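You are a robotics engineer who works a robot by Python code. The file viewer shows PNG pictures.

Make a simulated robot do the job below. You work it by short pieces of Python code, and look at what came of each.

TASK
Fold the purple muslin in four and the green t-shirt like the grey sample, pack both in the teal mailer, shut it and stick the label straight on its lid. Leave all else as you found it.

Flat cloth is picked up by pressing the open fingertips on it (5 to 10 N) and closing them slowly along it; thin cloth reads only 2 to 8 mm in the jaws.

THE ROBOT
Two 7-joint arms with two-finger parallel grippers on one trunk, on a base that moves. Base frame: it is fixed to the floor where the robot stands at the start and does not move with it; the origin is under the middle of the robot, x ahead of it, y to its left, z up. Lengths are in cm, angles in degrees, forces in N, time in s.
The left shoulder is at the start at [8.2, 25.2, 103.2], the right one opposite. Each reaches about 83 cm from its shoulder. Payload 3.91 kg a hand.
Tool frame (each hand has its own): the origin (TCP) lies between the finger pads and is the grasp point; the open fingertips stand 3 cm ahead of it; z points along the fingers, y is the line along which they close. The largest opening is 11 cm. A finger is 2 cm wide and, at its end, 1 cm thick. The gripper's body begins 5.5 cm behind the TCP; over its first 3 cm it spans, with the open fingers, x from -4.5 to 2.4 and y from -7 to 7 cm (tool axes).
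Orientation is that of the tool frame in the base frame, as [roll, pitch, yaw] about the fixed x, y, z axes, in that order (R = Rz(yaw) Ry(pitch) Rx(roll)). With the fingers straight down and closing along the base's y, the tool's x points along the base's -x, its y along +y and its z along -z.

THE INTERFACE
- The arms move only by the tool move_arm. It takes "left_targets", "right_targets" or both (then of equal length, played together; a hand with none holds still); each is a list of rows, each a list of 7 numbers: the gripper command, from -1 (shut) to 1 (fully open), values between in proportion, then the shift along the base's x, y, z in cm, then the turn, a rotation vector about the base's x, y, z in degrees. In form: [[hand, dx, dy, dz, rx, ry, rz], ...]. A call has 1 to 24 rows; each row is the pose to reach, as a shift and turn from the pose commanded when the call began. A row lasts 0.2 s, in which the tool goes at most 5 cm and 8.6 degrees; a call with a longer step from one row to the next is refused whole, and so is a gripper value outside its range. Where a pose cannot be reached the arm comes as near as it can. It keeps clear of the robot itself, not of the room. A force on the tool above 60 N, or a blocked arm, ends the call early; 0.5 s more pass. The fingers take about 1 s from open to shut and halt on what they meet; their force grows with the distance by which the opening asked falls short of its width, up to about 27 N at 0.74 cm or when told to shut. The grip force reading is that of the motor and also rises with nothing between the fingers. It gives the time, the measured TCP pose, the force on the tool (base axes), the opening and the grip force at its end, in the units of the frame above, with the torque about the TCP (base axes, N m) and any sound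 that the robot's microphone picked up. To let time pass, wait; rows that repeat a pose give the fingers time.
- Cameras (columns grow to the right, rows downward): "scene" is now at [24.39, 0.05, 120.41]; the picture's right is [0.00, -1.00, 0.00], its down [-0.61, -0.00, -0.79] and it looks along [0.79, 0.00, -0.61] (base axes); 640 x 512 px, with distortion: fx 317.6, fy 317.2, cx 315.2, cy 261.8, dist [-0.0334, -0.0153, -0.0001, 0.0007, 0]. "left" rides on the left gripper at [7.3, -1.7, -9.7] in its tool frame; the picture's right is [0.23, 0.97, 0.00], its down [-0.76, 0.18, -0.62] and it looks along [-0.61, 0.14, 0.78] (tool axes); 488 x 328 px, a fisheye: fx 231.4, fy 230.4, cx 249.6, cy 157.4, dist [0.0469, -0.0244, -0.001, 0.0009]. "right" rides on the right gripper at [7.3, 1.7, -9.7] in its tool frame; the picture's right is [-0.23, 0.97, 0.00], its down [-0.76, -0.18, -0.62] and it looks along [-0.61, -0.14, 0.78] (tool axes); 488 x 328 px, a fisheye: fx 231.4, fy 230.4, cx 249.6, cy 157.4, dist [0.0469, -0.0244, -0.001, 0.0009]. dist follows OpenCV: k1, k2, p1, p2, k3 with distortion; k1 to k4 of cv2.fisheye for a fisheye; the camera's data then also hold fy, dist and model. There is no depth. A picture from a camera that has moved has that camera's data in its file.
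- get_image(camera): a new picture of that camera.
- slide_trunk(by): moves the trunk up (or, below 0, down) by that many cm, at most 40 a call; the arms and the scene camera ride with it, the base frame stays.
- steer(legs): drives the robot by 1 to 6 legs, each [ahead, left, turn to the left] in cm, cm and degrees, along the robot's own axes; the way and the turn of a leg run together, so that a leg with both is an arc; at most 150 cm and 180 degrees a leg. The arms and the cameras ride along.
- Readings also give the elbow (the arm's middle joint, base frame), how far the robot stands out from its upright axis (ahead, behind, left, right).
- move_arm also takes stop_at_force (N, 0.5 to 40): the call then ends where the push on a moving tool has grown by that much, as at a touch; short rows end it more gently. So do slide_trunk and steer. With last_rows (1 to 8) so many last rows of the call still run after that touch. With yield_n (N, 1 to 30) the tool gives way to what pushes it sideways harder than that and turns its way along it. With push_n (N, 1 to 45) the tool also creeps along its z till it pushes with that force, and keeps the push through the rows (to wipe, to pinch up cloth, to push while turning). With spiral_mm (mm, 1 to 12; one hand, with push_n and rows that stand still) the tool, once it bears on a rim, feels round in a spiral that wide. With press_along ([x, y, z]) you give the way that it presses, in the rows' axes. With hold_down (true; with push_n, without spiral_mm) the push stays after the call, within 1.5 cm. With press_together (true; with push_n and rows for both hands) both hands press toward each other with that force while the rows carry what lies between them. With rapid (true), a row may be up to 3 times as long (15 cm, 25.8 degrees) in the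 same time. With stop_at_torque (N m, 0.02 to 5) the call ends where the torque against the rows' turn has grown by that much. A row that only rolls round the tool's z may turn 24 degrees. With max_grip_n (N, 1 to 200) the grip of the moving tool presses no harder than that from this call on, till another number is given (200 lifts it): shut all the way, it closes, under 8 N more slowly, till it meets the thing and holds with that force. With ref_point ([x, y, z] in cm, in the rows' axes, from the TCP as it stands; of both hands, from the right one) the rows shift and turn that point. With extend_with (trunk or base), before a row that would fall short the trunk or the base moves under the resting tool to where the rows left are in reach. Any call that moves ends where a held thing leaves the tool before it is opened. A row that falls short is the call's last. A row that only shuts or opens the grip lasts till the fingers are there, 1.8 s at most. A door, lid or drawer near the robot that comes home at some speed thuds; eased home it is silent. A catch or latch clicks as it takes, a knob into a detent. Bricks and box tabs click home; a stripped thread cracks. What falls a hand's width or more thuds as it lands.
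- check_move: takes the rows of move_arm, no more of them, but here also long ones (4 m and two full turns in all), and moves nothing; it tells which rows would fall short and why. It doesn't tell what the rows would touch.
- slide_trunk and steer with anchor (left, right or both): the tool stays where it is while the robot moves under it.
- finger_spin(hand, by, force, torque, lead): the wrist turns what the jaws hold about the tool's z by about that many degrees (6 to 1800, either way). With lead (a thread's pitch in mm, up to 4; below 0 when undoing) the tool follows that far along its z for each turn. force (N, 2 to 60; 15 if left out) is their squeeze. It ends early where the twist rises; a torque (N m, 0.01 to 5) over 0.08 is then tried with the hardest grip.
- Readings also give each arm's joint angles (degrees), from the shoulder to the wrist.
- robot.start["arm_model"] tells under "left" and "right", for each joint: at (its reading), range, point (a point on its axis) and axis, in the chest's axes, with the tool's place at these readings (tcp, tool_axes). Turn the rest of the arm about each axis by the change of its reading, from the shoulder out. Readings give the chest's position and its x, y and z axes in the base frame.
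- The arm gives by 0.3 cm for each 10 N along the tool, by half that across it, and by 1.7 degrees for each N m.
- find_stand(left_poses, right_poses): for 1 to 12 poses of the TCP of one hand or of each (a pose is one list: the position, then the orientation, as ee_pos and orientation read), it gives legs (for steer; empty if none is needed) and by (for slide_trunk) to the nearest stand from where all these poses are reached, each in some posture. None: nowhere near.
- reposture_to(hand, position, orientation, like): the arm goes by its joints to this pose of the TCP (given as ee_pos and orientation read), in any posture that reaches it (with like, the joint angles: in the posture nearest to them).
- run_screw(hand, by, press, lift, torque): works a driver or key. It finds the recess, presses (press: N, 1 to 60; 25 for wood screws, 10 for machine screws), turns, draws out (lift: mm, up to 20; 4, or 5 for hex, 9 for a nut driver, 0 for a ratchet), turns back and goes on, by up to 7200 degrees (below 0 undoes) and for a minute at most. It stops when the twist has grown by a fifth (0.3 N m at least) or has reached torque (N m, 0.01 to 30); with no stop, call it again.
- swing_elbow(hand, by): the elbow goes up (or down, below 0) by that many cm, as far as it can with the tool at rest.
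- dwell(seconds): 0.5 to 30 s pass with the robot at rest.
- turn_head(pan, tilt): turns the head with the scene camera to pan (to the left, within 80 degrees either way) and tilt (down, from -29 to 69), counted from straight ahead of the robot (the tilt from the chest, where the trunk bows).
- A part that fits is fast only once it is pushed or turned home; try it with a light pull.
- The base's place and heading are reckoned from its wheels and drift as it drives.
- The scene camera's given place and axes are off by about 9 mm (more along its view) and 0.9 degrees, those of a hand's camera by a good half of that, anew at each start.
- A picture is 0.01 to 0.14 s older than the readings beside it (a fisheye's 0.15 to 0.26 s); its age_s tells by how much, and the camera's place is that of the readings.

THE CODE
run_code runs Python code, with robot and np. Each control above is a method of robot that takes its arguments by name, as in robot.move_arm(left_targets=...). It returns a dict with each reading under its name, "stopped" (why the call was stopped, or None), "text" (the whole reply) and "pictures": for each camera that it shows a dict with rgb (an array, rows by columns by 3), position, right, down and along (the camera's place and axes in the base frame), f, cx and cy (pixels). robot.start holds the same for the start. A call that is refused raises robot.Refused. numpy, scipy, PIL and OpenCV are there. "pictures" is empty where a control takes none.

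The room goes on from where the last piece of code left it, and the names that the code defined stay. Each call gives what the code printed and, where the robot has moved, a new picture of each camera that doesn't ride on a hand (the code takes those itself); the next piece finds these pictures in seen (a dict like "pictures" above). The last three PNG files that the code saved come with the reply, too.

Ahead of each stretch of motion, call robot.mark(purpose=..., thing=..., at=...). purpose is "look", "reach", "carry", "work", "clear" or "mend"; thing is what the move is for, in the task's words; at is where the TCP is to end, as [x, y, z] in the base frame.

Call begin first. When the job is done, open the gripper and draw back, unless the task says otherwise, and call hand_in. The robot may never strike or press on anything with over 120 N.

Request:
begin()

```text
The code runs in /workdir/runs/start0.
time_s: 0.0
left_ee_pos: [44.79, 15.08, 97.69]
left_orientation: [-179.7, 0.1, 180.0]
left_contact_force: [0.0, 0.0, 0.0]
left_ft_torque: [0.0, 0.0, 0.0]
left_gripper_width: 10.99
left_finger_force: 0.1
left_joint angles: [140.8, 39.1, -85.9, 113.3, -72.1, 97.8, -104.0]
left_elbow: [34.6, 43.89, 111.38]
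right_ee_pos: [39.01, -19.06, 101.37]
right_orientation: [-179.7, -0.1, -179.9]
right_contact_force: [0.0, 0.0, 0.0]
right_ft_torque: [0.0, 0.0, 0.0]
right_gripper_width: 10.99
right_finger_force: 0.1
right_joint angles: [150.8, 47.9, -87.3, 123.1, -62.4, 98.9, -102.3]
right_elbow: [30.0, -47.9, 114.4]
trunk travel left (down, up): [-29.3, 22.1]
robot x, y, heading: [0.28, 0.49, -0.1]
stands out: [49.0, 32.0, 50.0, 54.0]
chest position: [6.54, -0.0, 104.33]
chest axes: [[0.8292, 0.0, -0.5589], [0.0, 1.0, 0.0], [0.5589, 0.0, 0.8292]]
head pan, tilt: [0.2, 37.5]
at 0 s; pictures: scene
```

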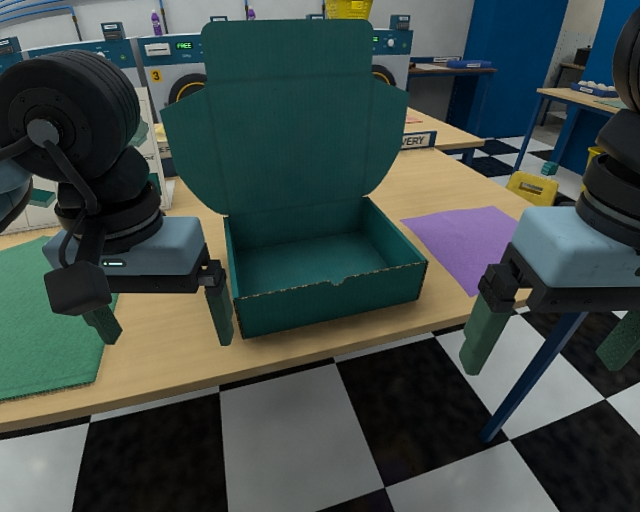

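```python
import numpy as np, cv2, json
from PIL import Image
print(robot.start.keys())
for k,v in robot.start.items():
    if k not in('pictures',): print(k, v)
p=robot.start['pictures']['scene']
print({k:v for k,v in p.items() if k!='rgb'})
print([m for m in dir(robot) if not m.startswith('_')])
l=robot.get_image(camera='left'); r=robot.get_image(camera='right')
print(l.keys()); print(l['text'])
Image.fromarray(l['pictures']['left']['rgb']).save('l.png')
Image.fromarray(r['pictures']['right']['rgb']).save('r.png')
Image.fromarray(p['rgb']).resize((1280,1024),Image.LANCZOS).save('s.png')
```

```text
dict_keys(['stopped', 'text', 'time_s', 'left_ee_pos', 'left_orientation', 'left_contact_force', 'left_ft_torque', 'left_gripper_width', 'left_finger_force', 'left_joint angles', 'left_elbow', 'right_ee_pos', 'right_orientation', 'right_contact_force', 'right_ft_torque', 'right_gripper_width', 'right_finger_force', 'right_joint angles', 'right_elbow', 'trunk travel left (down, up)', 'robot x, y, heading', 'stands out', 'chest position', 'chest axes', 'head pan, tilt', 'pictures', 'arm_model'])
stopped None
text time_s: 0.0
left_ee_pos: [44.79, 15.08, 97.69]
left_orientation: [-179.7, 0.1, 180.0]
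left_contact_force: [0.0, 0.0, 0.0]
left_ft_torque: [0.0, 0.0, 0.0]
left_gripper_width: 10.99
left_finger_force: 0.1
left_joint angles: [140.8, 39.1, -85.9, 113.3, -72.1, 97.8, -104.0]
left_elbow: [34.6, 43.89, 111.38]
right_ee_pos: [39.01, -19.06, 101.37]
right_orientation: [-179.7, -0.1, -179.9]
right_contact_force: [0.0, 0.0, 0.0]
right_ft_torque: [0.0, 0.0, 0.0]
right_gripper_width: 10.99
right_finger_force: 0.1
right_joint angles: [150.8, 47.9, -87.3, 123.1, -62.4, 98.9, -102.3]
right_elbow: [30.0, -47.9, 114.4]
trunk travel left (down, up): [-29.3, 22.1]
robot x, y, heading: [0.28, 0.49, -0.1]
stands out: [49.0, 32.0, 50.0, 54.0]
chest position: [6.54, -0.0, 104.33]
chest axes: [[0.8292, 0.0, -0.5589], [0.0, 1.0, 0.0], [0.5589, 0.0, 0.8292]]
head pan, tilt: [0.2, 37.5]
time_s 0.0
left_ee_pos [44.79, 15.08, 97.69]
left_orientation [-179.7, 0.1, 180.0]
left_contact_force [0.0, 0.0, 0.0]
left_ft_torque [0.0, 0.0, 0.0]
left_gripper_width 10.99
left_finger_force 0.1
left_joint angles [140.8, 39.1, -85.9, 113.3, -72.1, 97.8, -104.0]
left_elbow [34.6, 43.89, 111.38]
right_ee_pos [39.01, -19.06, 101.37]
right_orientation [-179.7, -0.1, -179.9]
right_contact_force [0.0, 0.0, 0.0]
right_ft_torque [0.0, 0.0, 0.0]
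right_gripper_width 10.99
right_finger_force 0.1
right_joint angles [150.8, 47.9, -87.3, 123.1, -62.4, 98.9, -102.3]
right_elbow [30.0, -47.9, 114.4]
trunk travel left (down, up) [-29.3, 22.1]
robot x, y, heading [0.28, 0.49, -0.1]
stands out [49.0, 32.0, 50.0, 54.0]
chest position [6.54, -0.0, 104.33]
chest axes [[0.8292, 0.0, -0.5589], [0.0, 1.0, 0.0], [0.5589, 0.0, 0.8292]]
head pan, tilt [0.2, 37.5]
arm_model {'left': {'at': [140.79, 39.13, -85.88, 113.34, -72.1, 97.77, -104.04], 'range': [[-66.0, 170.0], [-23.0, 147.0], [-147.0, 147.0], [2.0, 144.0], [-164.0, 164.0], [-115.0, 115.0], [-172.0, 172.0]], 'point': [[2.0, 18.2, 0.0], [2.0, 25.2, 0.0], [6.9, 31.5, 6.0], [19.35, 43.88, 21.6], [22.29, 35.26, 26.36], [24.79, 15.19, 31.61], [27.88, 15.16, 27.06]], 'axis': [[0.0, -1.0, 0.0], [-0.7748, 0.0, 0.6322], [-0.4904, -0.6311, -0.601], [0.8014, -0.0557, -0.5955], [-0.12, 0.9605, -0.2513], [0.8038, 0.2425, 0.5432], [-0.5611, 0.0058, 0.8278]], 'slides': [False, False, False, False, False, False, False], 'tcp': [35.45, 15.08, 15.88], 'tool_axes': [[-0.8278, 0.0002, -0.5611], [0.0034, 1.0, -0.0047], [0.5611, -0.0058, -0.8278]]}, 'right': {'at': [150.77, 47.87, -87.35, 123.1, -62.39, 98.88, -102.34], 'range': [[-66.0, 170.0], [-23.0, 147.0], [-147.0, 147.0], [2.0, 144.0], [-164.0, 164.0], [-115.0, 115.0], [-172.0, 172.0]], 'point': [[2.0, -18.2, 0.0], [2.0, -25.2, 0.0], [5.27, -32.6, 5.84], [13.86, -47.87, 21.49], [16.1, -39.14, 26.42], [17.99, -18.95, 31.46], [21.06, -18.98, 26.89]], 'axis': [[0.0, -1.0, 0.0], [0.8727, 0.0, -0.4883], [0.3275, -0.7417, 0.5854], [-0.8885, -0.0311, 0.4578], [0.0903, 0.9663, 0.2409], [-0.8104, 0.2119, -0.5462], [0.5579, -0.0051, -0.8299]], 'slides': [False, False, False, False, False, False, False], 'tcp': [28.59, -19.05, 15.69], 'tool_axes': [[-0.8299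, -0.0018, -0.5579], [0.0014, 1.0, -0.0052], [0.5579, -0.0051, -0.8299]]}}
{'position': array([2.4390e+01, 5.0000e-02, 1.2041e+02]), 'right': array([ 0.0043, -1.    ,  0.    ]), 'down': array([-0.6092, -0.0026, -0.793 ]), 'along': array([ 0.793 ,  0.0034, -0.6092]), 'f': 317.6, 'cx': 315.2, 'cy': 261.8, 'fy': 317.2, 'dist': array([-0.0334, -0.0153, -0.0001,  0.0007,  0.    ]), 'model': 'radial', 'age_s': 0.087}
['Refused', 'start']
dict_keys(['stopped', 'text', 'taken', 'pictures'])
taken
at 0 s; pictures: l.png, r.png, s.png
```

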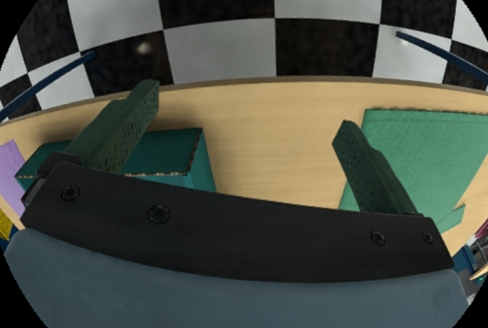

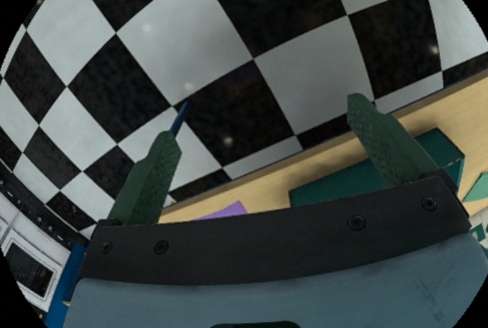

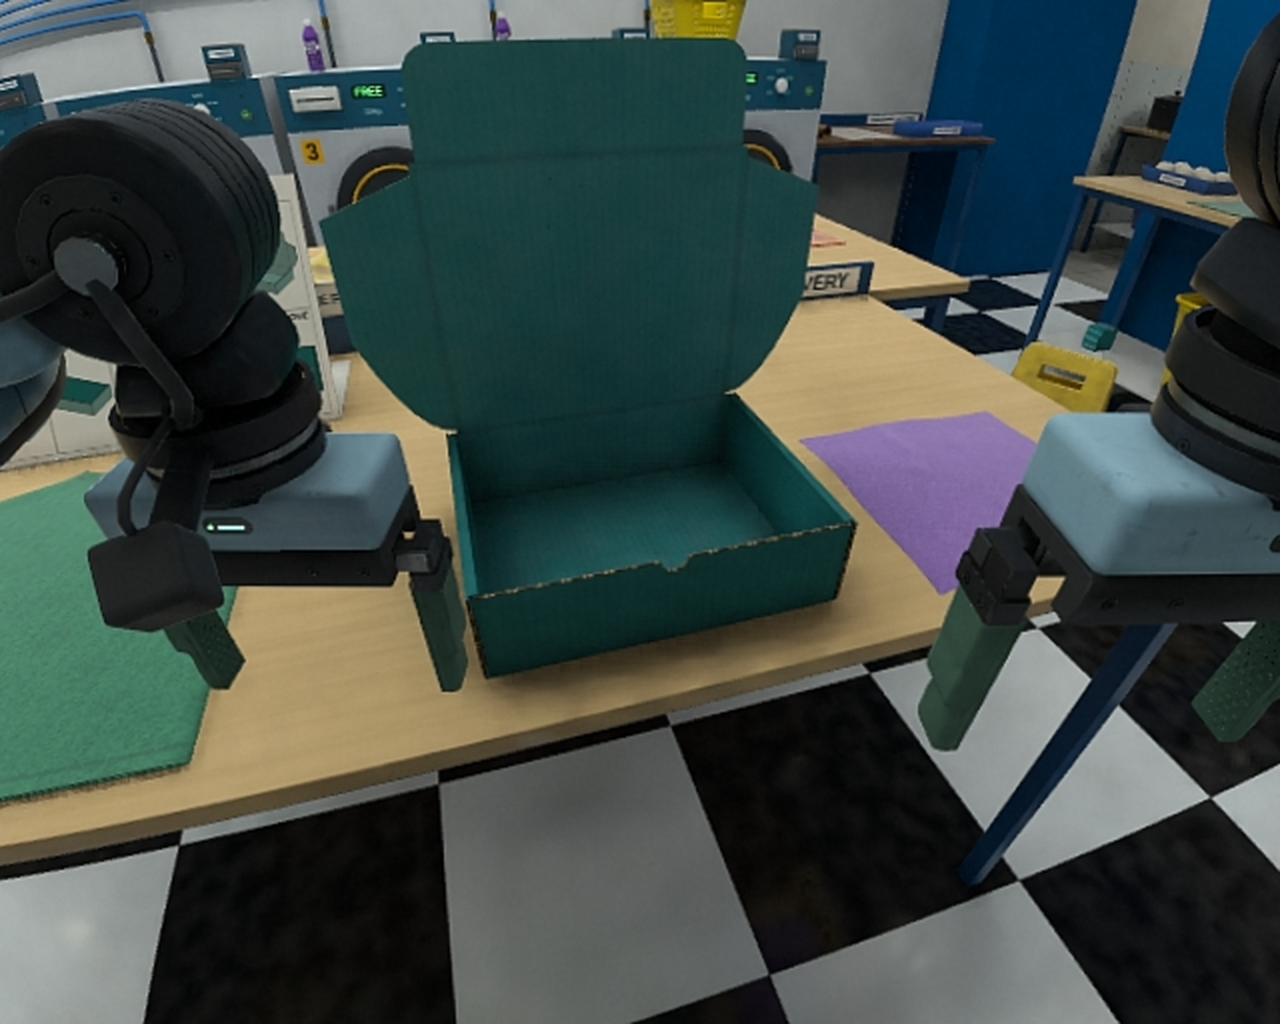

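```python
from scipy.spatial.transform import Rotation as Rot
PICS={'s0':robot.start['pictures']['scene']}
def ray(p,u,v):
    K=np.array([[p['f'],0,p['cx']],[0,p.get('fy',p['f']),p['cy']],[0,0,1.]])
    pt=np.array([[[u,v]]],float)
    if p.get('model')=='radial':
        x,y=cv2.undistortPoints(pt,K,np.array(p['dist'],float))[0,0]
    else:
        x,y=cv2.fisheye.undistortPoints(pt,K,np.array(p['dist'],float)[:4].reshape(4,1))[0,0]
    d=np.array(p['right'])*x+np.array(p['down'])*y+np.array(p['along'])
    return np.array(p['position'],float),d/np.linalg.norm(d)
def onz(p,u,v,z):
    o,d=ray(p,u,v); return o+d*(z-o[2])/d[2]
def proj(p,X):
    X=np.atleast_2d(np.array(X,float))-p['position']
    c=np.stack([X@p['right'],X@p['down'],X@p['along']],1)
    K=np.array([[p['f'],0,p['cx']],[0,p.get('fy',p['f']),p['cy']],[0,0,1.]])
    if p.get('model')=='radial':
        return cv2.projectPoints(c,np.zeros(3),np.zeros(3),K,np.array(p['dist'],float))[0][:,0]
    k=p['dist']; r=np.hypot(c[:,0],c[:,1]); th=np.arctan2(r,c[:,2])
    td=th*(1+k[0]*th**2+k[1]*th**4+k[2]*th**6+k[3]*th**8); r=np.maximum(r,1e-9)
    return np.stack([K[0,0]*td*c[:,0]/r+K[0,2],K[1,1]*td*c[:,1]/r+K[1,2]],1)
def tri(obs):
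    A=np.zeros((3,3));b=np.zeros(3);R=[]
    for p,u,v in obs:
        o,d=ray(p,u,v);M=np.eye(3)-np.outer(d,d);A+=M;b+=M@o;R.append((M,o))
    X=np.linalg.solve(A,b)
    return X,[round(float(np.linalg.norm(M@(X-o))),2) for M,o in R]
def save(p,name,s=2,crop=None,rot=False):
    im=Image.fromarray(p['rgb'])
    if crop: im=im.crop(crop)
    im=im.resize((int(im.width*s),int(im.height*s)),Image.LANCZOS)
    if rot: im=im.rotate(180)
    im.save(name)
def snap(c):
    return robot.get_image(camera=c)['pictures'][c]
np.set_printoptions(precision=2,suppress=True,linewidth=150)
PICS['l0']=l['pictures']['left'];PICS['r0']=r['pictures']['right']
print({k:v for k,v in PICS['l0'].items() if k!='rgb'})
robot.mark(purpose='look',thing='green t-shirt and grey sample',at=[44.8,15.1,97.7])
r=robot.turn_head(pan=45,tilt=33)
print(r['text'])
PICS['s1']=snap('scene'); save(PICS['s1'],'s.png')
```

```text
{'position': array([ 37.41,  13.35, 107.29]), 'right': array([-0.23,  0.97, -0.01]), 'down': array([0.76, 0.18, 0.62]), 'along': array([ 0.61,  0.14, -0.78]), 'f': 231.4, 'cx': 249.6, 'cy': 157.4, 'fy': 230.4, 'dist': array([ 0.05, -0.02, -0.  ,  0.  ]), 'model': 'fisheye', 'age_s': 0.202}
time_s: 1.5
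left_ee_pos: [44.79, 15.08, 97.69]
left_orientation: [-179.7, 0.1, 180.0]
left_contact_force: [-0.2, 0.1, 0.0]
left_ft_torque: [-0.02, -0.02, 0.0]
left_gripper_width: 10.99
left_finger_force: 0.0
left_joint angles: [140.8, 39.1, -85.9, 113.3, -72.1, 97.8, -104.0]
left_elbow: [34.6, 43.89, 111.38]
right_ee_pos: [39.01, -19.06, 101.37]
right_orientation: [-179.7, -0.1, -179.9]
right_contact_force: [0.0, 0.0, 0.1]
right_ft_torque: [-0.01, 0.0, 0.0]
right_gripper_width: 10.99
right_finger_force: 0.1
right_joint angles: [150.8, 47.9, -87.3, 123.1, -62.4, 98.9, -102.3]
right_elbow: [30.0, -47.9, 114.4]
trunk travel left (down, up): [-29.3, 22.1]
robot x, y, heading: [0.28, 0.49, -0.1]
stands out: [49.0, 32.0, 50.0, 54.0]
chest position: [6.54, -0.0, 104.33]
chest axes: [[0.8292, 0.0, -0.5589], [0.0, 1.0, 0.0], [0.5589, 0.0, 0.8292]]
head pan, tilt: [44.9, 33.1]
at 2 s; pictures: scene, s.png
```

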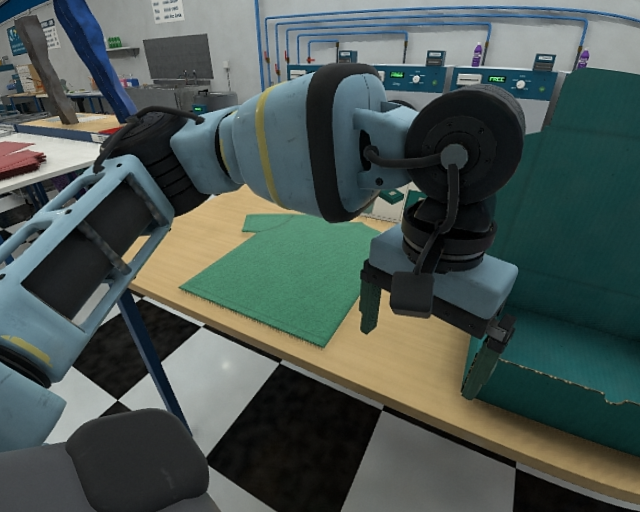

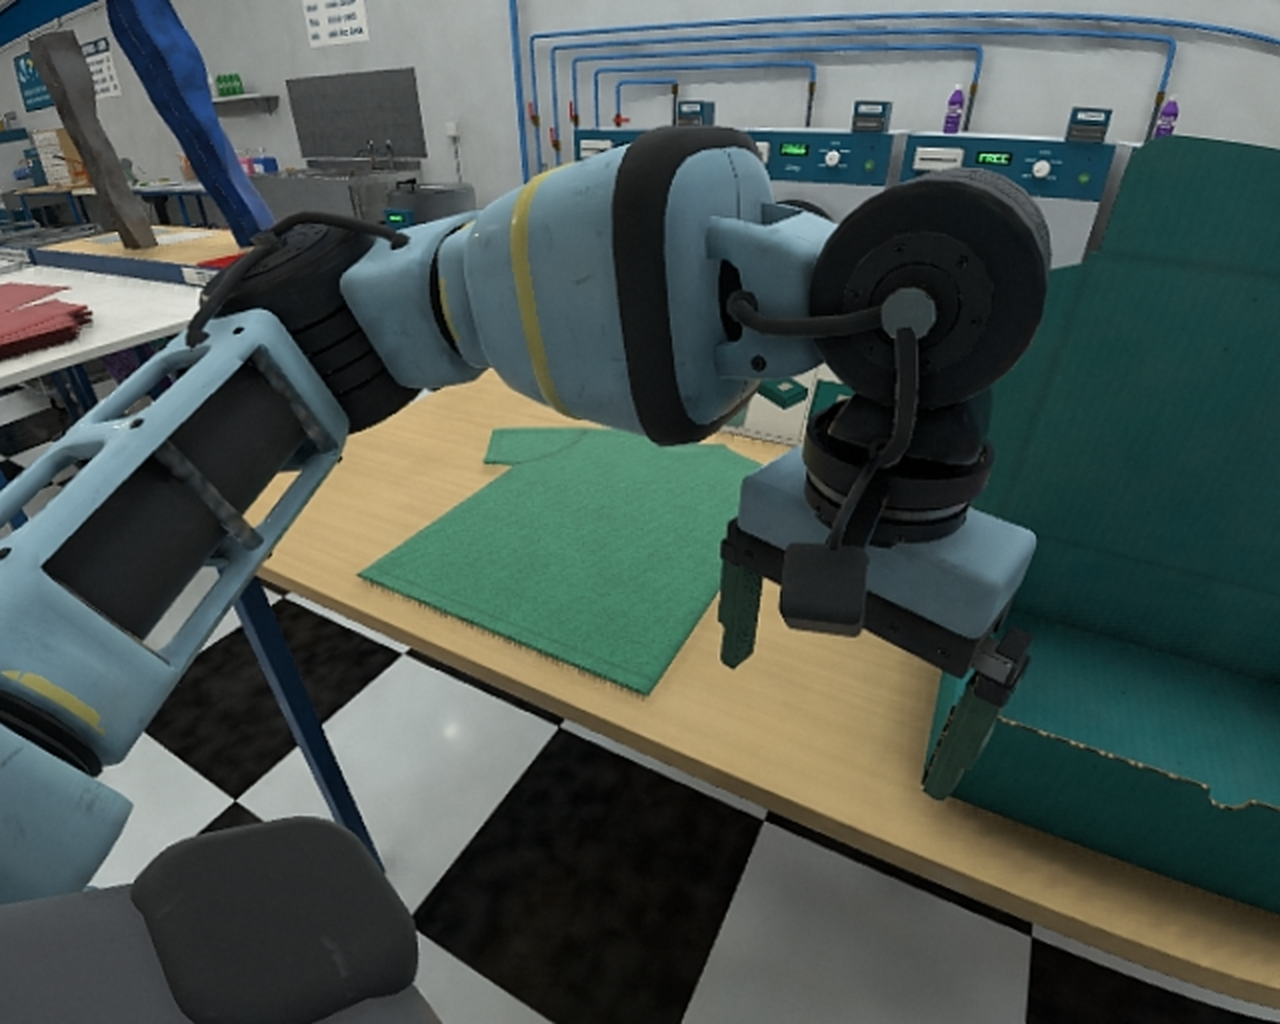

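```python
s0,s1,l0,r0=PICS['s0'],PICS['s1'],PICS['l0'],PICS['r0']
print('shirt corner',tri([(s0,94.5,382),(s1,324,347),(l0,365,110)]))
print('box bottom FL',tri([(s0,243,338),(l0,202,128)]))
print('box top FL',tri([(s0,235,299),(l0,190,175)]))
save(l0,'l.png',3,rot=False); save(r0,'r.png',3)
for z in (72,74,76):
  print(z,[onz(s0,u,v,z) for u,v in [(0,422),(250,371),(480,316),(243,338),(418,299),(401,220),(494,206),(471,296)]])
```

```text
shirt corner (array([45.09, 28.01, 85.59]), [0.67, 0.53, 0.35])
box bottom FL (array([53.18, 10.69, 83.86]), [0.54, 0.54])
box top FL (array([54.57, 10.89, 90.51]), [0.33, 0.33])
72 [array([45.29, 50.33, 72.  ]), array([56.21, 11.51, 72.  ]), array([ 69.15, -33.78,  72.  ]), array([63.4 , 14.03, 72.  ]), array([ 74.19, -22.12,  72.  ]), array([108.33, -25.58,  72.  ]), array([117.92, -58.54,  72.  ]), array([ 75.12, -34.17,  72.  ])]
74 [array([44.43, 48.26, 74.  ]), array([54.9 , 11.03, 74.  ]), array([ 67.3 , -32.38,  74.  ]), array([61.79, 13.45, 74.  ]), array([ 72.13, -21.2 ,  74.  ]), array([104.86, -24.52,  74.  ]), array([114.06, -56.12,  74.  ]), array([ 73.03, -32.76,  74.  ])]
76 [array([43.57, 46.18, 76.  ]), array([53.58, 10.56, 76.  ]), array([ 65.45, -30.98,  76.  ]), array([60.17, 12.87, 76.  ]), array([ 70.07, -20.29,  76.  ]), array([101.4 , -23.47,  76.  ]), array([110.2, -53.7,  76. ]), array([ 70.93, -31.34,  76.  ])]
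at 2 s; pictures: l.png, r.png
```

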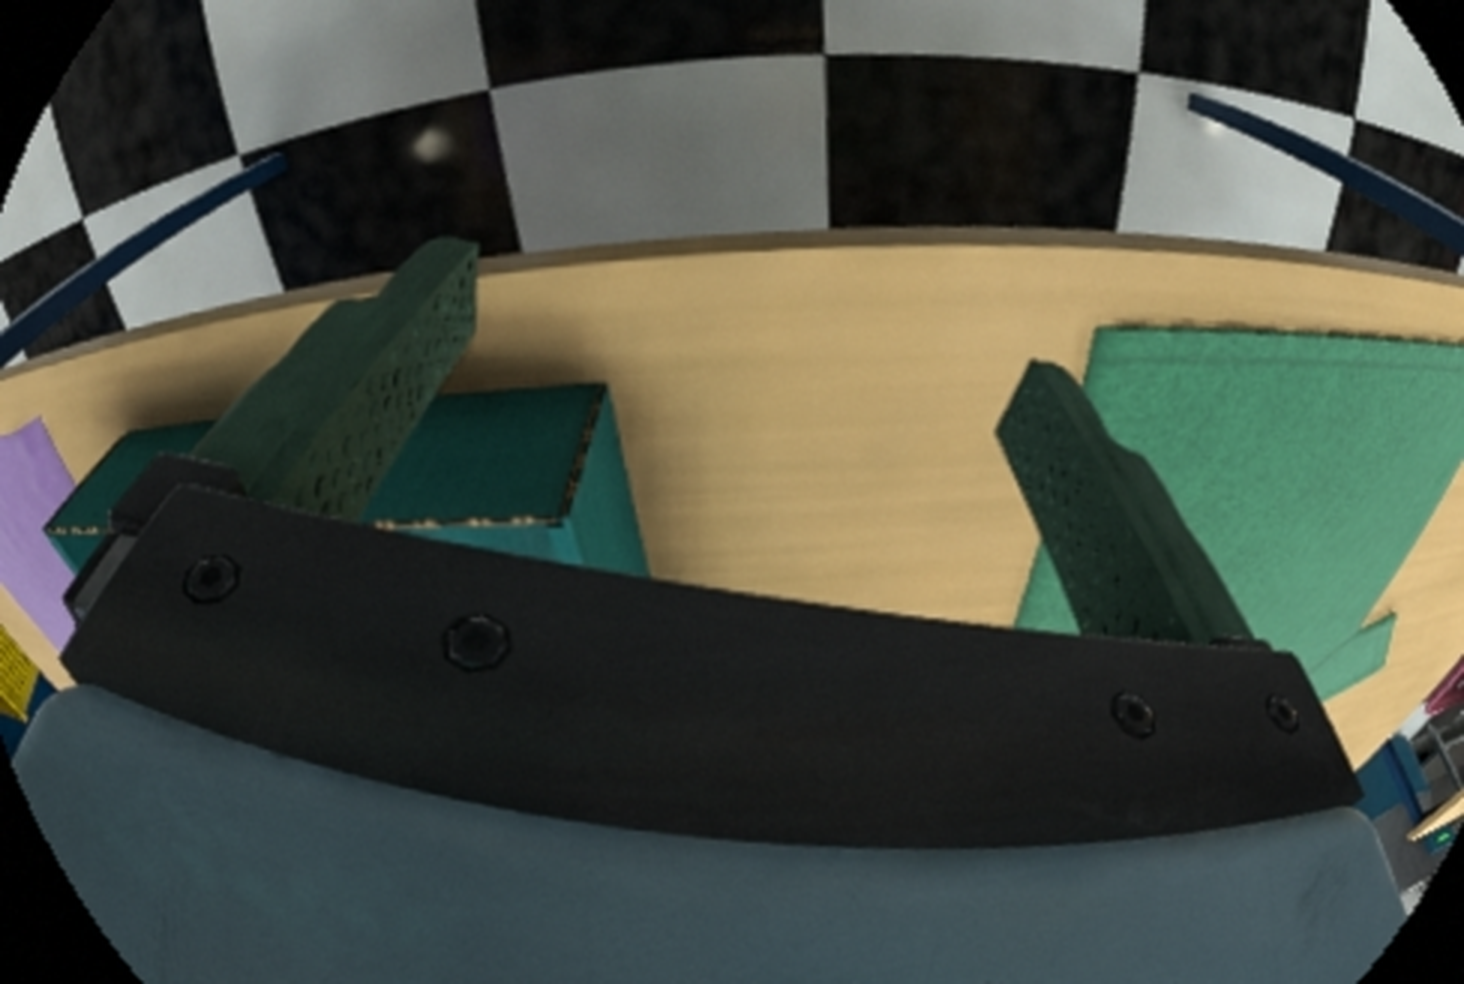

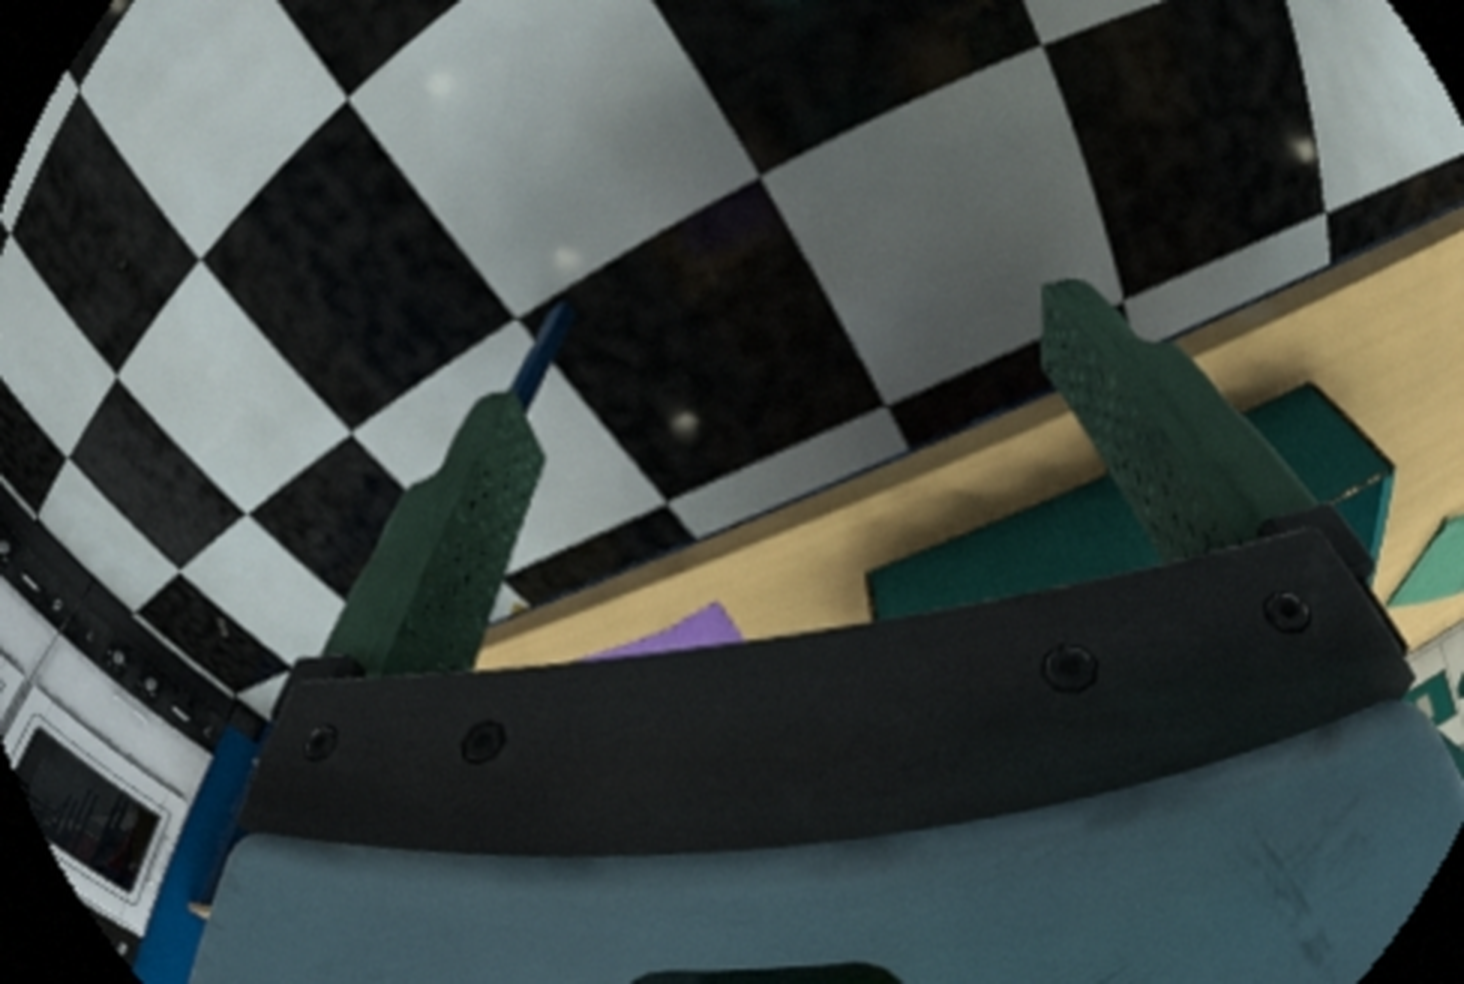

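```python
print('box bottom FL',tri([(s0,243,338),(l0,202,128),(r0,436.5,128)]))
print('box top FL',tri([(s0,235,299),(l0,188,175),(r0,464,156)]))
print('box bottom FR',tri([(s0,418,299),(l0,43,145),(r0,289,191)]))
print('box top FR',tri([(s0,427,261),(l0,15,176)]))
print('muslin',tri([(s0,471,296),(l0,13,139),(r0,239,201)]))
for z in (83.5,84.5):
  print(z,[onz(s0,u,v,z) for u,v in [(0,422),(250,371),(480,316),(243,338),(418,299),(401,220),(494,206),(471,296)]])
  print([onz(s1,u,v,z) for u,v in [(324,347),(180,287),(243,231),(245,215),(364,222),(130,283)]])
```

```text
box bottom FL (array([54.1 , 10.72, 82.79]), [0.48, 0.71, 0.29])
box top FL (array([54.26, 10.75, 90.86]), [0.3, 0.32, 0.03])
box bottom FR (array([ 62.  , -17.14,  83.42]), [0.45, 0.39, 0.22])
box top FR (array([ 60.81, -16.09,  92.2 ]), [0.34, 0.34])
muslin (array([ 62.35, -26.2 ,  83.65]), [0.57, 0.47, 0.29])
83.5 [array([40.33, 38.39, 83.5 ]), array([48.65,  8.78, 83.5 ]), array([ 58.52, -25.74,  83.5 ]), array([54.13, 10.71, 83.5 ]), array([ 62.36, -16.85,  83.5 ]), array([ 88.39, -19.49,  83.5 ]), array([ 95.7 , -44.62,  83.5 ]), array([ 63.07, -26.04,  83.5 ])]
[array([46.66, 29.9 , 83.5 ]), array([37.78, 60.21, 83.5 ]), array([59.99, 71.21, 83.5 ]), array([65.98, 79.01, 83.5 ]), array([86.03, 52.45, 83.5 ]), array([31.15, 68.62, 83.5 ])]
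84.5 [array([39.9 , 37.35, 84.5 ]), array([48.  ,  8.55, 84.5 ]), array([ 57.59, -25.04,  84.5 ]), array([53.33, 10.42, 84.5 ]), array([ 61.33, -16.39,  84.5 ]), array([ 86.66, -18.96,  84.5 ]), array([ 93.77, -43.41,  84.5 ]), array([ 62.02, -25.34,  84.5 ])]
[array([46. , 29.3, 84.5]), array([37.35, 58.79, 84.5 ]), array([58.98, 69.51, 84.5 ]), array([64.81, 77.1 , 84.5 ]), array([84.33, 51.25, 84.5 ]), array([30.9 , 66.99, 84.5 ])]
at 2 s; pictures: none, as the robot has not moved
```

```python
robot.mark(purpose='look',thing='grey sample, label and instruction card',at=[44.8,15.1,97.7])
r=robot.slide_trunk(by=18,anchor='both')
print(r['text'])
PICS['s2']=snap('scene'); save(PICS['s2'],'s.png')
print({k:v for k,v in PICS['s2'].items() if k!='rgb'})
```

```text
time_s: 4.9
left_ee_pos: [44.77, 15.09, 97.61]
left_orientation: [-179.6, 0.0, -179.9]
left_contact_force: [0.0, 0.1, 0.0]
left_ft_torque: [-0.01, 0.0, 0.0]
left_gripper_width: 10.99
left_finger_force: 0.0
left_joint angles: [110.7, 36.5, -103.6, 107.6, -90.4, 77.9, -109.1]
left_elbow: [32.11, 42.59, 122.9]
right_ee_pos: [39.0, -19.06, 101.32]
right_orientation: [-179.6, -0.2, -179.9]
right_contact_force: [-0.2, -0.2, -0.2]
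right_ft_torque: [0.02, -0.03, 0.0]
right_gripper_width: 10.99
right_finger_force: 0.1
right_joint angles: [119.8, 46.1, -107.7, 122.7, -86.8, 78.7, -105.3]
right_elbow: [28.29, -47.21, 126.39]
trunk travel left (down, up): [-47.3, 4.1]
robot x, y, heading: [0.28, 0.49, -0.1]
stands out: [50.0, 28.0, 49.0, 54.0]
chest position: [1.68, -0.01, 122.28]
chest axes: [[0.9569, 0.0, -0.2904], [0.0, 1.0, 0.0], [0.2904, 0.0, 0.9569]]
head pan, tilt: [44.9, 33.1]
{'position': array([ 13.53,   7.05, 141.07]), 'right': array([ 0.71, -0.71,  0.  ]), 'down': array([-0.39, -0.39, -0.84]), 'along': array([ 0.59,  0.59, -0.55]), 'f': 317.6, 'cx': 315.2, 'cy': 261.8, 'fy': 317.2, 'dist': array([-0.03, -0.02, -0.  ,  0.  ,  0.  ]), 'model': 'radial', 'age_s': 0.092}
at 5 s; pictures: scene, s.png
```

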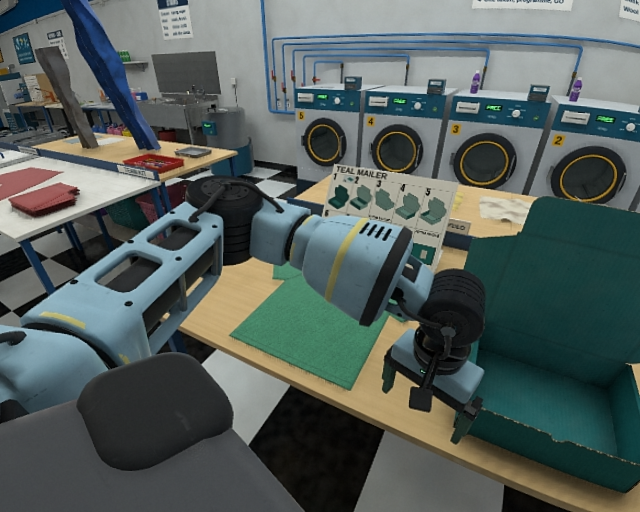

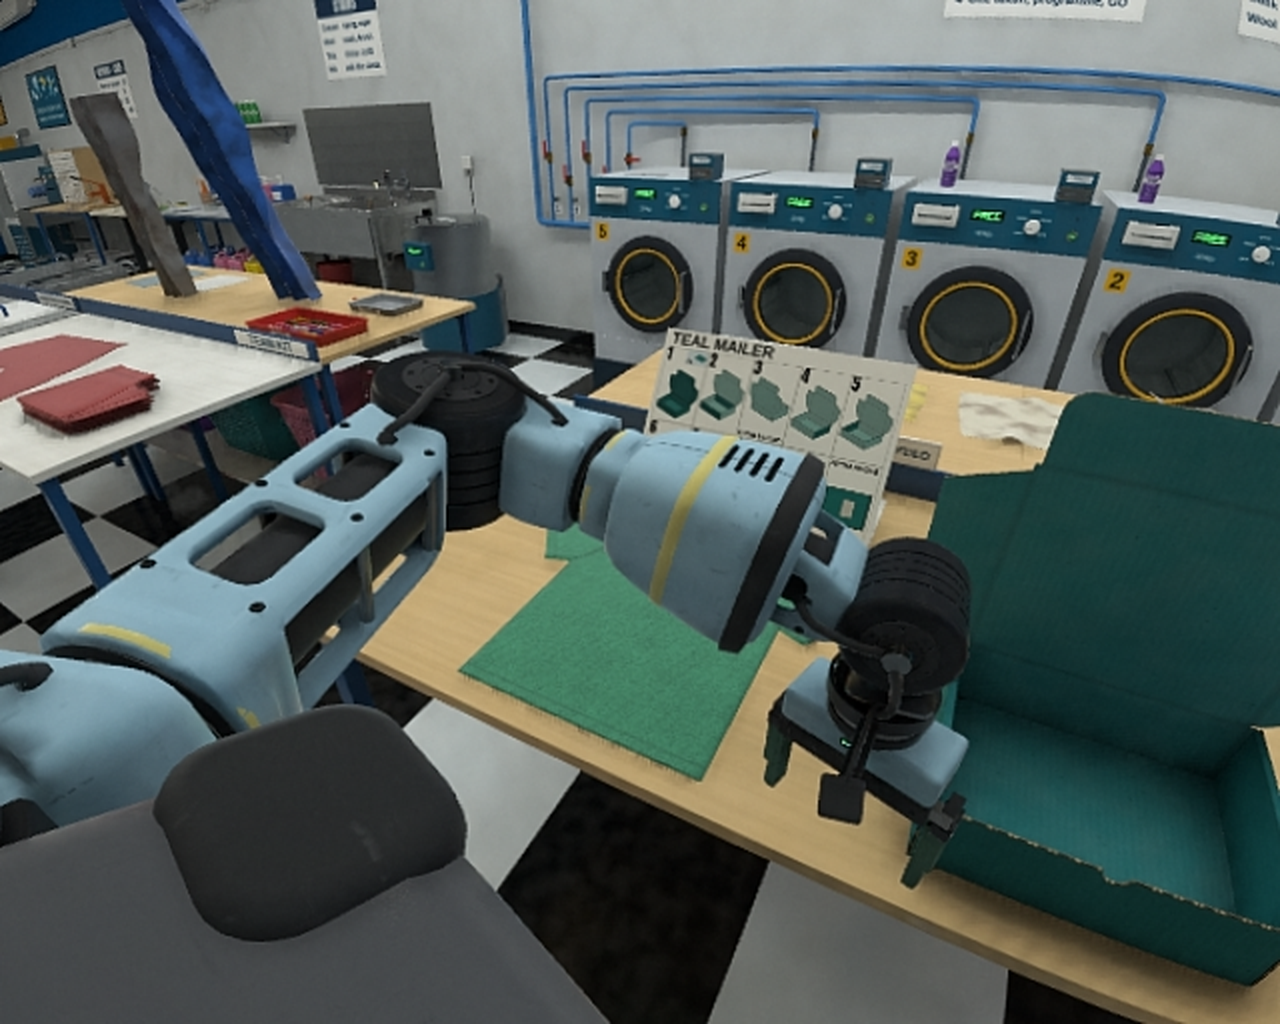

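```python
robot.mark(purpose='look',thing='purple muslin, grey sample and label',at=[39,-19,101.3])
r=robot.turn_head(pan=-5,tilt=38)
PICS['s3']=snap('scene'); save(PICS['s3'],'s.png')
save(PICS['s2'],'c.png',6,crop=(310,150,480,290))
```

```text
at 6 s; pictures: scene, s.png, c.png
```

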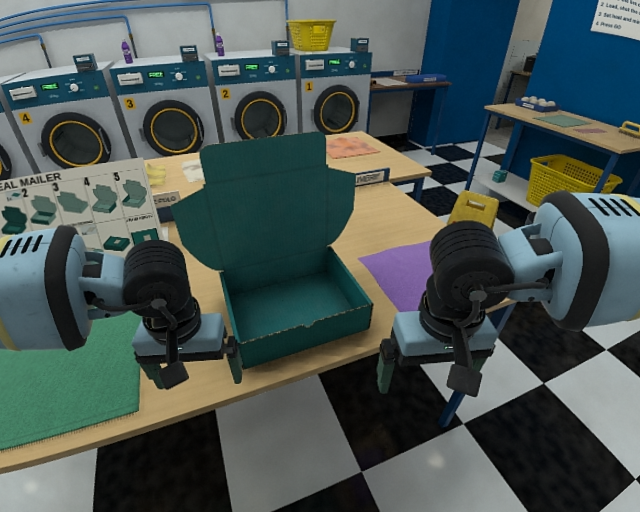

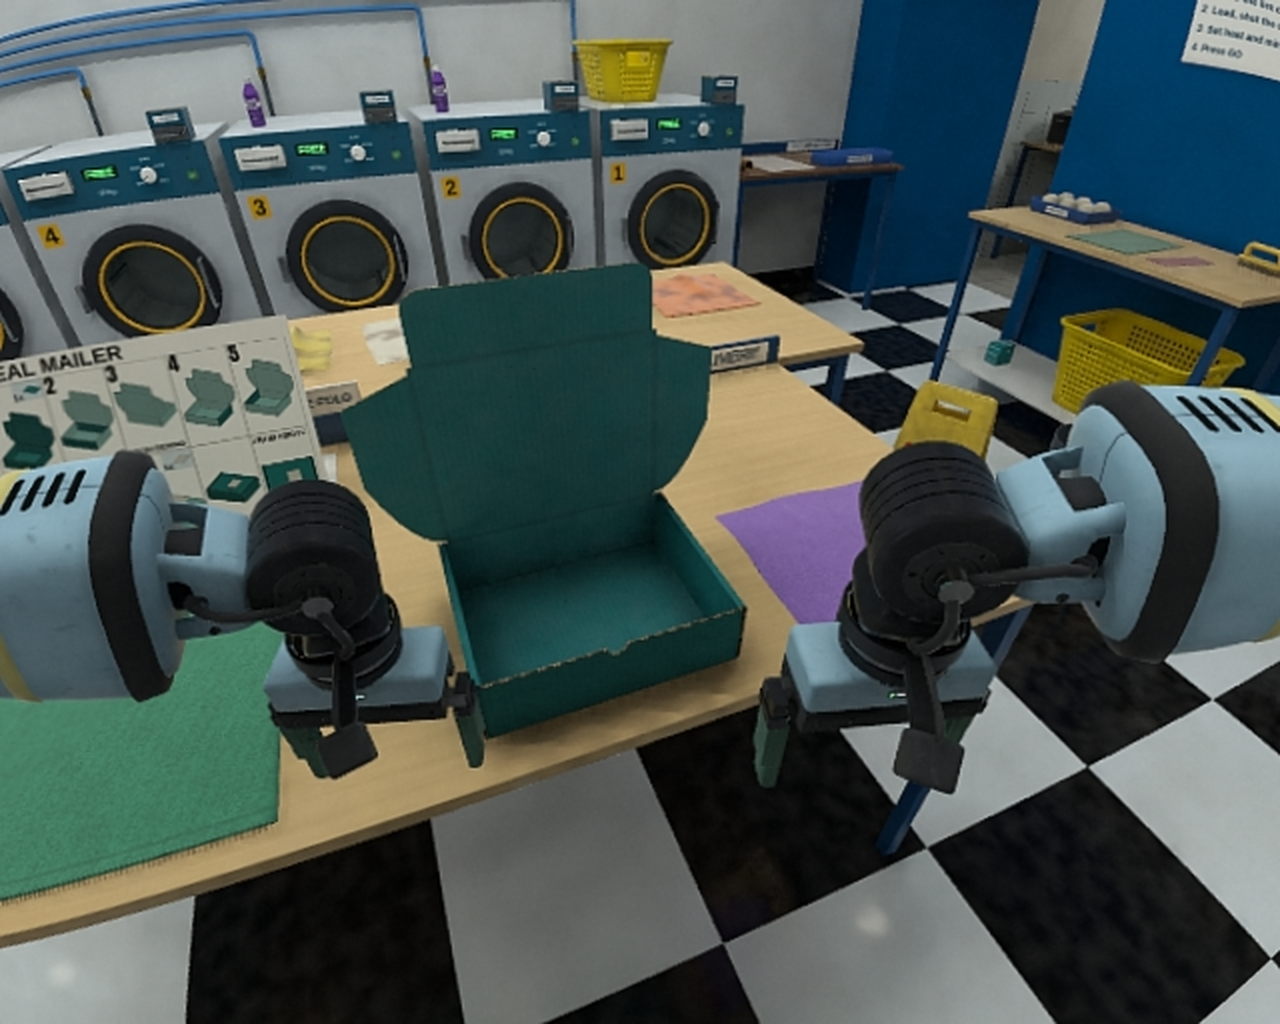

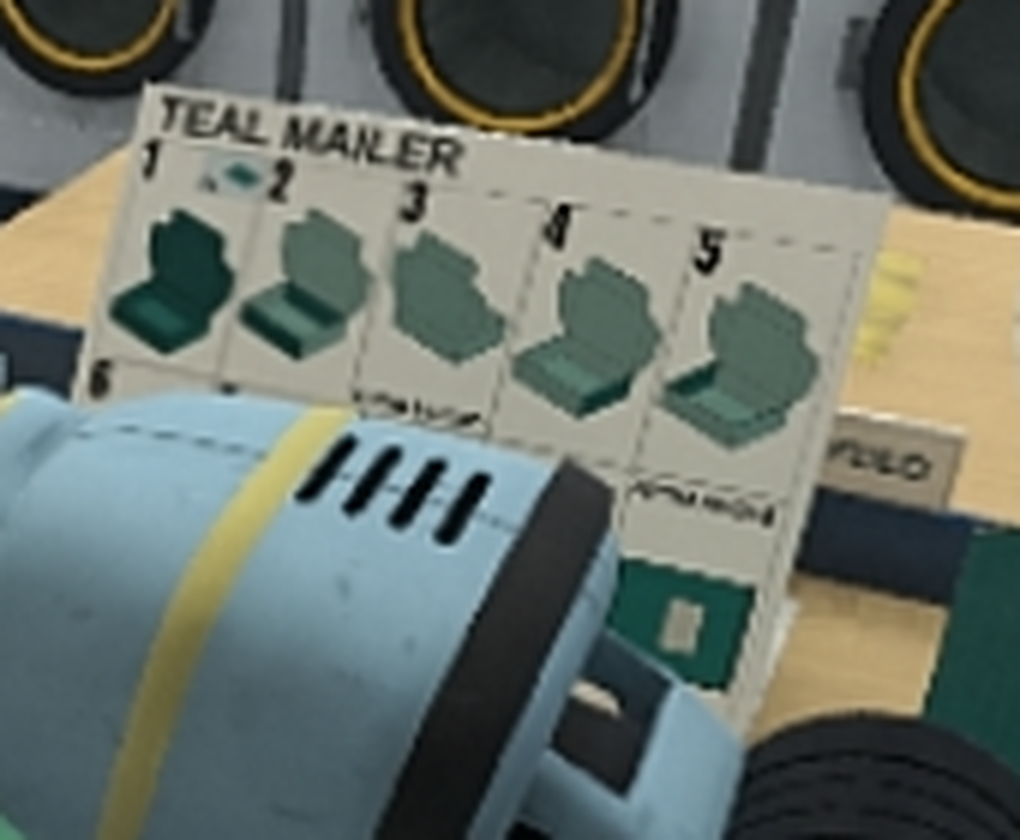

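```python
import time
s2,s3=PICS['s2'],PICS['s3']
for nm,p,pts in [('s0',s0,[(220,392),(335,362),(384,487),(508,440),(90,422),(436,336),(605,399)]),('s3',s3,[(361,470),(464,424),(543,383),(318,374),(215,410),(97,448),(606,350)]),('s1',s1,[(117,401),(202,326),(280,362),(383,407),(515,464)]),('l0',l0,[(275,18),(163,30),(380,24),(80,52),(451,40),(28,72)]),('r0',r0,[(253,59),(173,106),(116,33),(67,87),(117,144),(296,136),(223,166),(348,15),(442,71)])]:
    print(nm,[onz(p,u,v,0)[:2] for u,v in pts])
save(s0,'a.png',6,crop=(80,280,260,370)); save(s0,'b.png',6,crop=(440,290,640,390)); save(s3,'c.png',3,crop=(120,320,520,420))
```

```text
s0 [array([93.57, 39.25]), array([108.35,  -8.33]), array([ 59.98, -22.29]), array([ 74.18, -70.27]), array([79.51, 86.94]), array([122.89, -57.44]), array([  88.45, -119.32])]
s3 [array([ 60.55, -22.7 ]), array([ 74.05, -71.28]), array([  88.85, -119.38]), array([104.81,  -9.82]), array([90.17, 38.36]), array([76.1 , 86.06]), array([ 102.95, -168.21])]
s1 [array([ 17.36, 121.5 ]), array([ 66.06, 136.82]), array([80.41, 88.89]), array([95.44, 40.91]), array([109.64,  -7.05])]
l0 [array([42.83, 25.17]), array([ 57.52, -23.17]), array([28.29, 73.34]), array([ 72.14, -71.23]), array([ 14.56, 120.75]), array([  86.08, -119.53])]
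r0 [array([ 59.41, -22.69]), array([ 73.63, -70.38]), array([ 25.57, -84.86]), array([  40.02, -133.47]), array([  87.86, -119.49]), array([108.19,  -8.08]), array([120.88, -55.89]), array([45.13, 25.81]), array([78.96, 87.69])]
at 6 s; pictures: a.png, b.png, c.png
```

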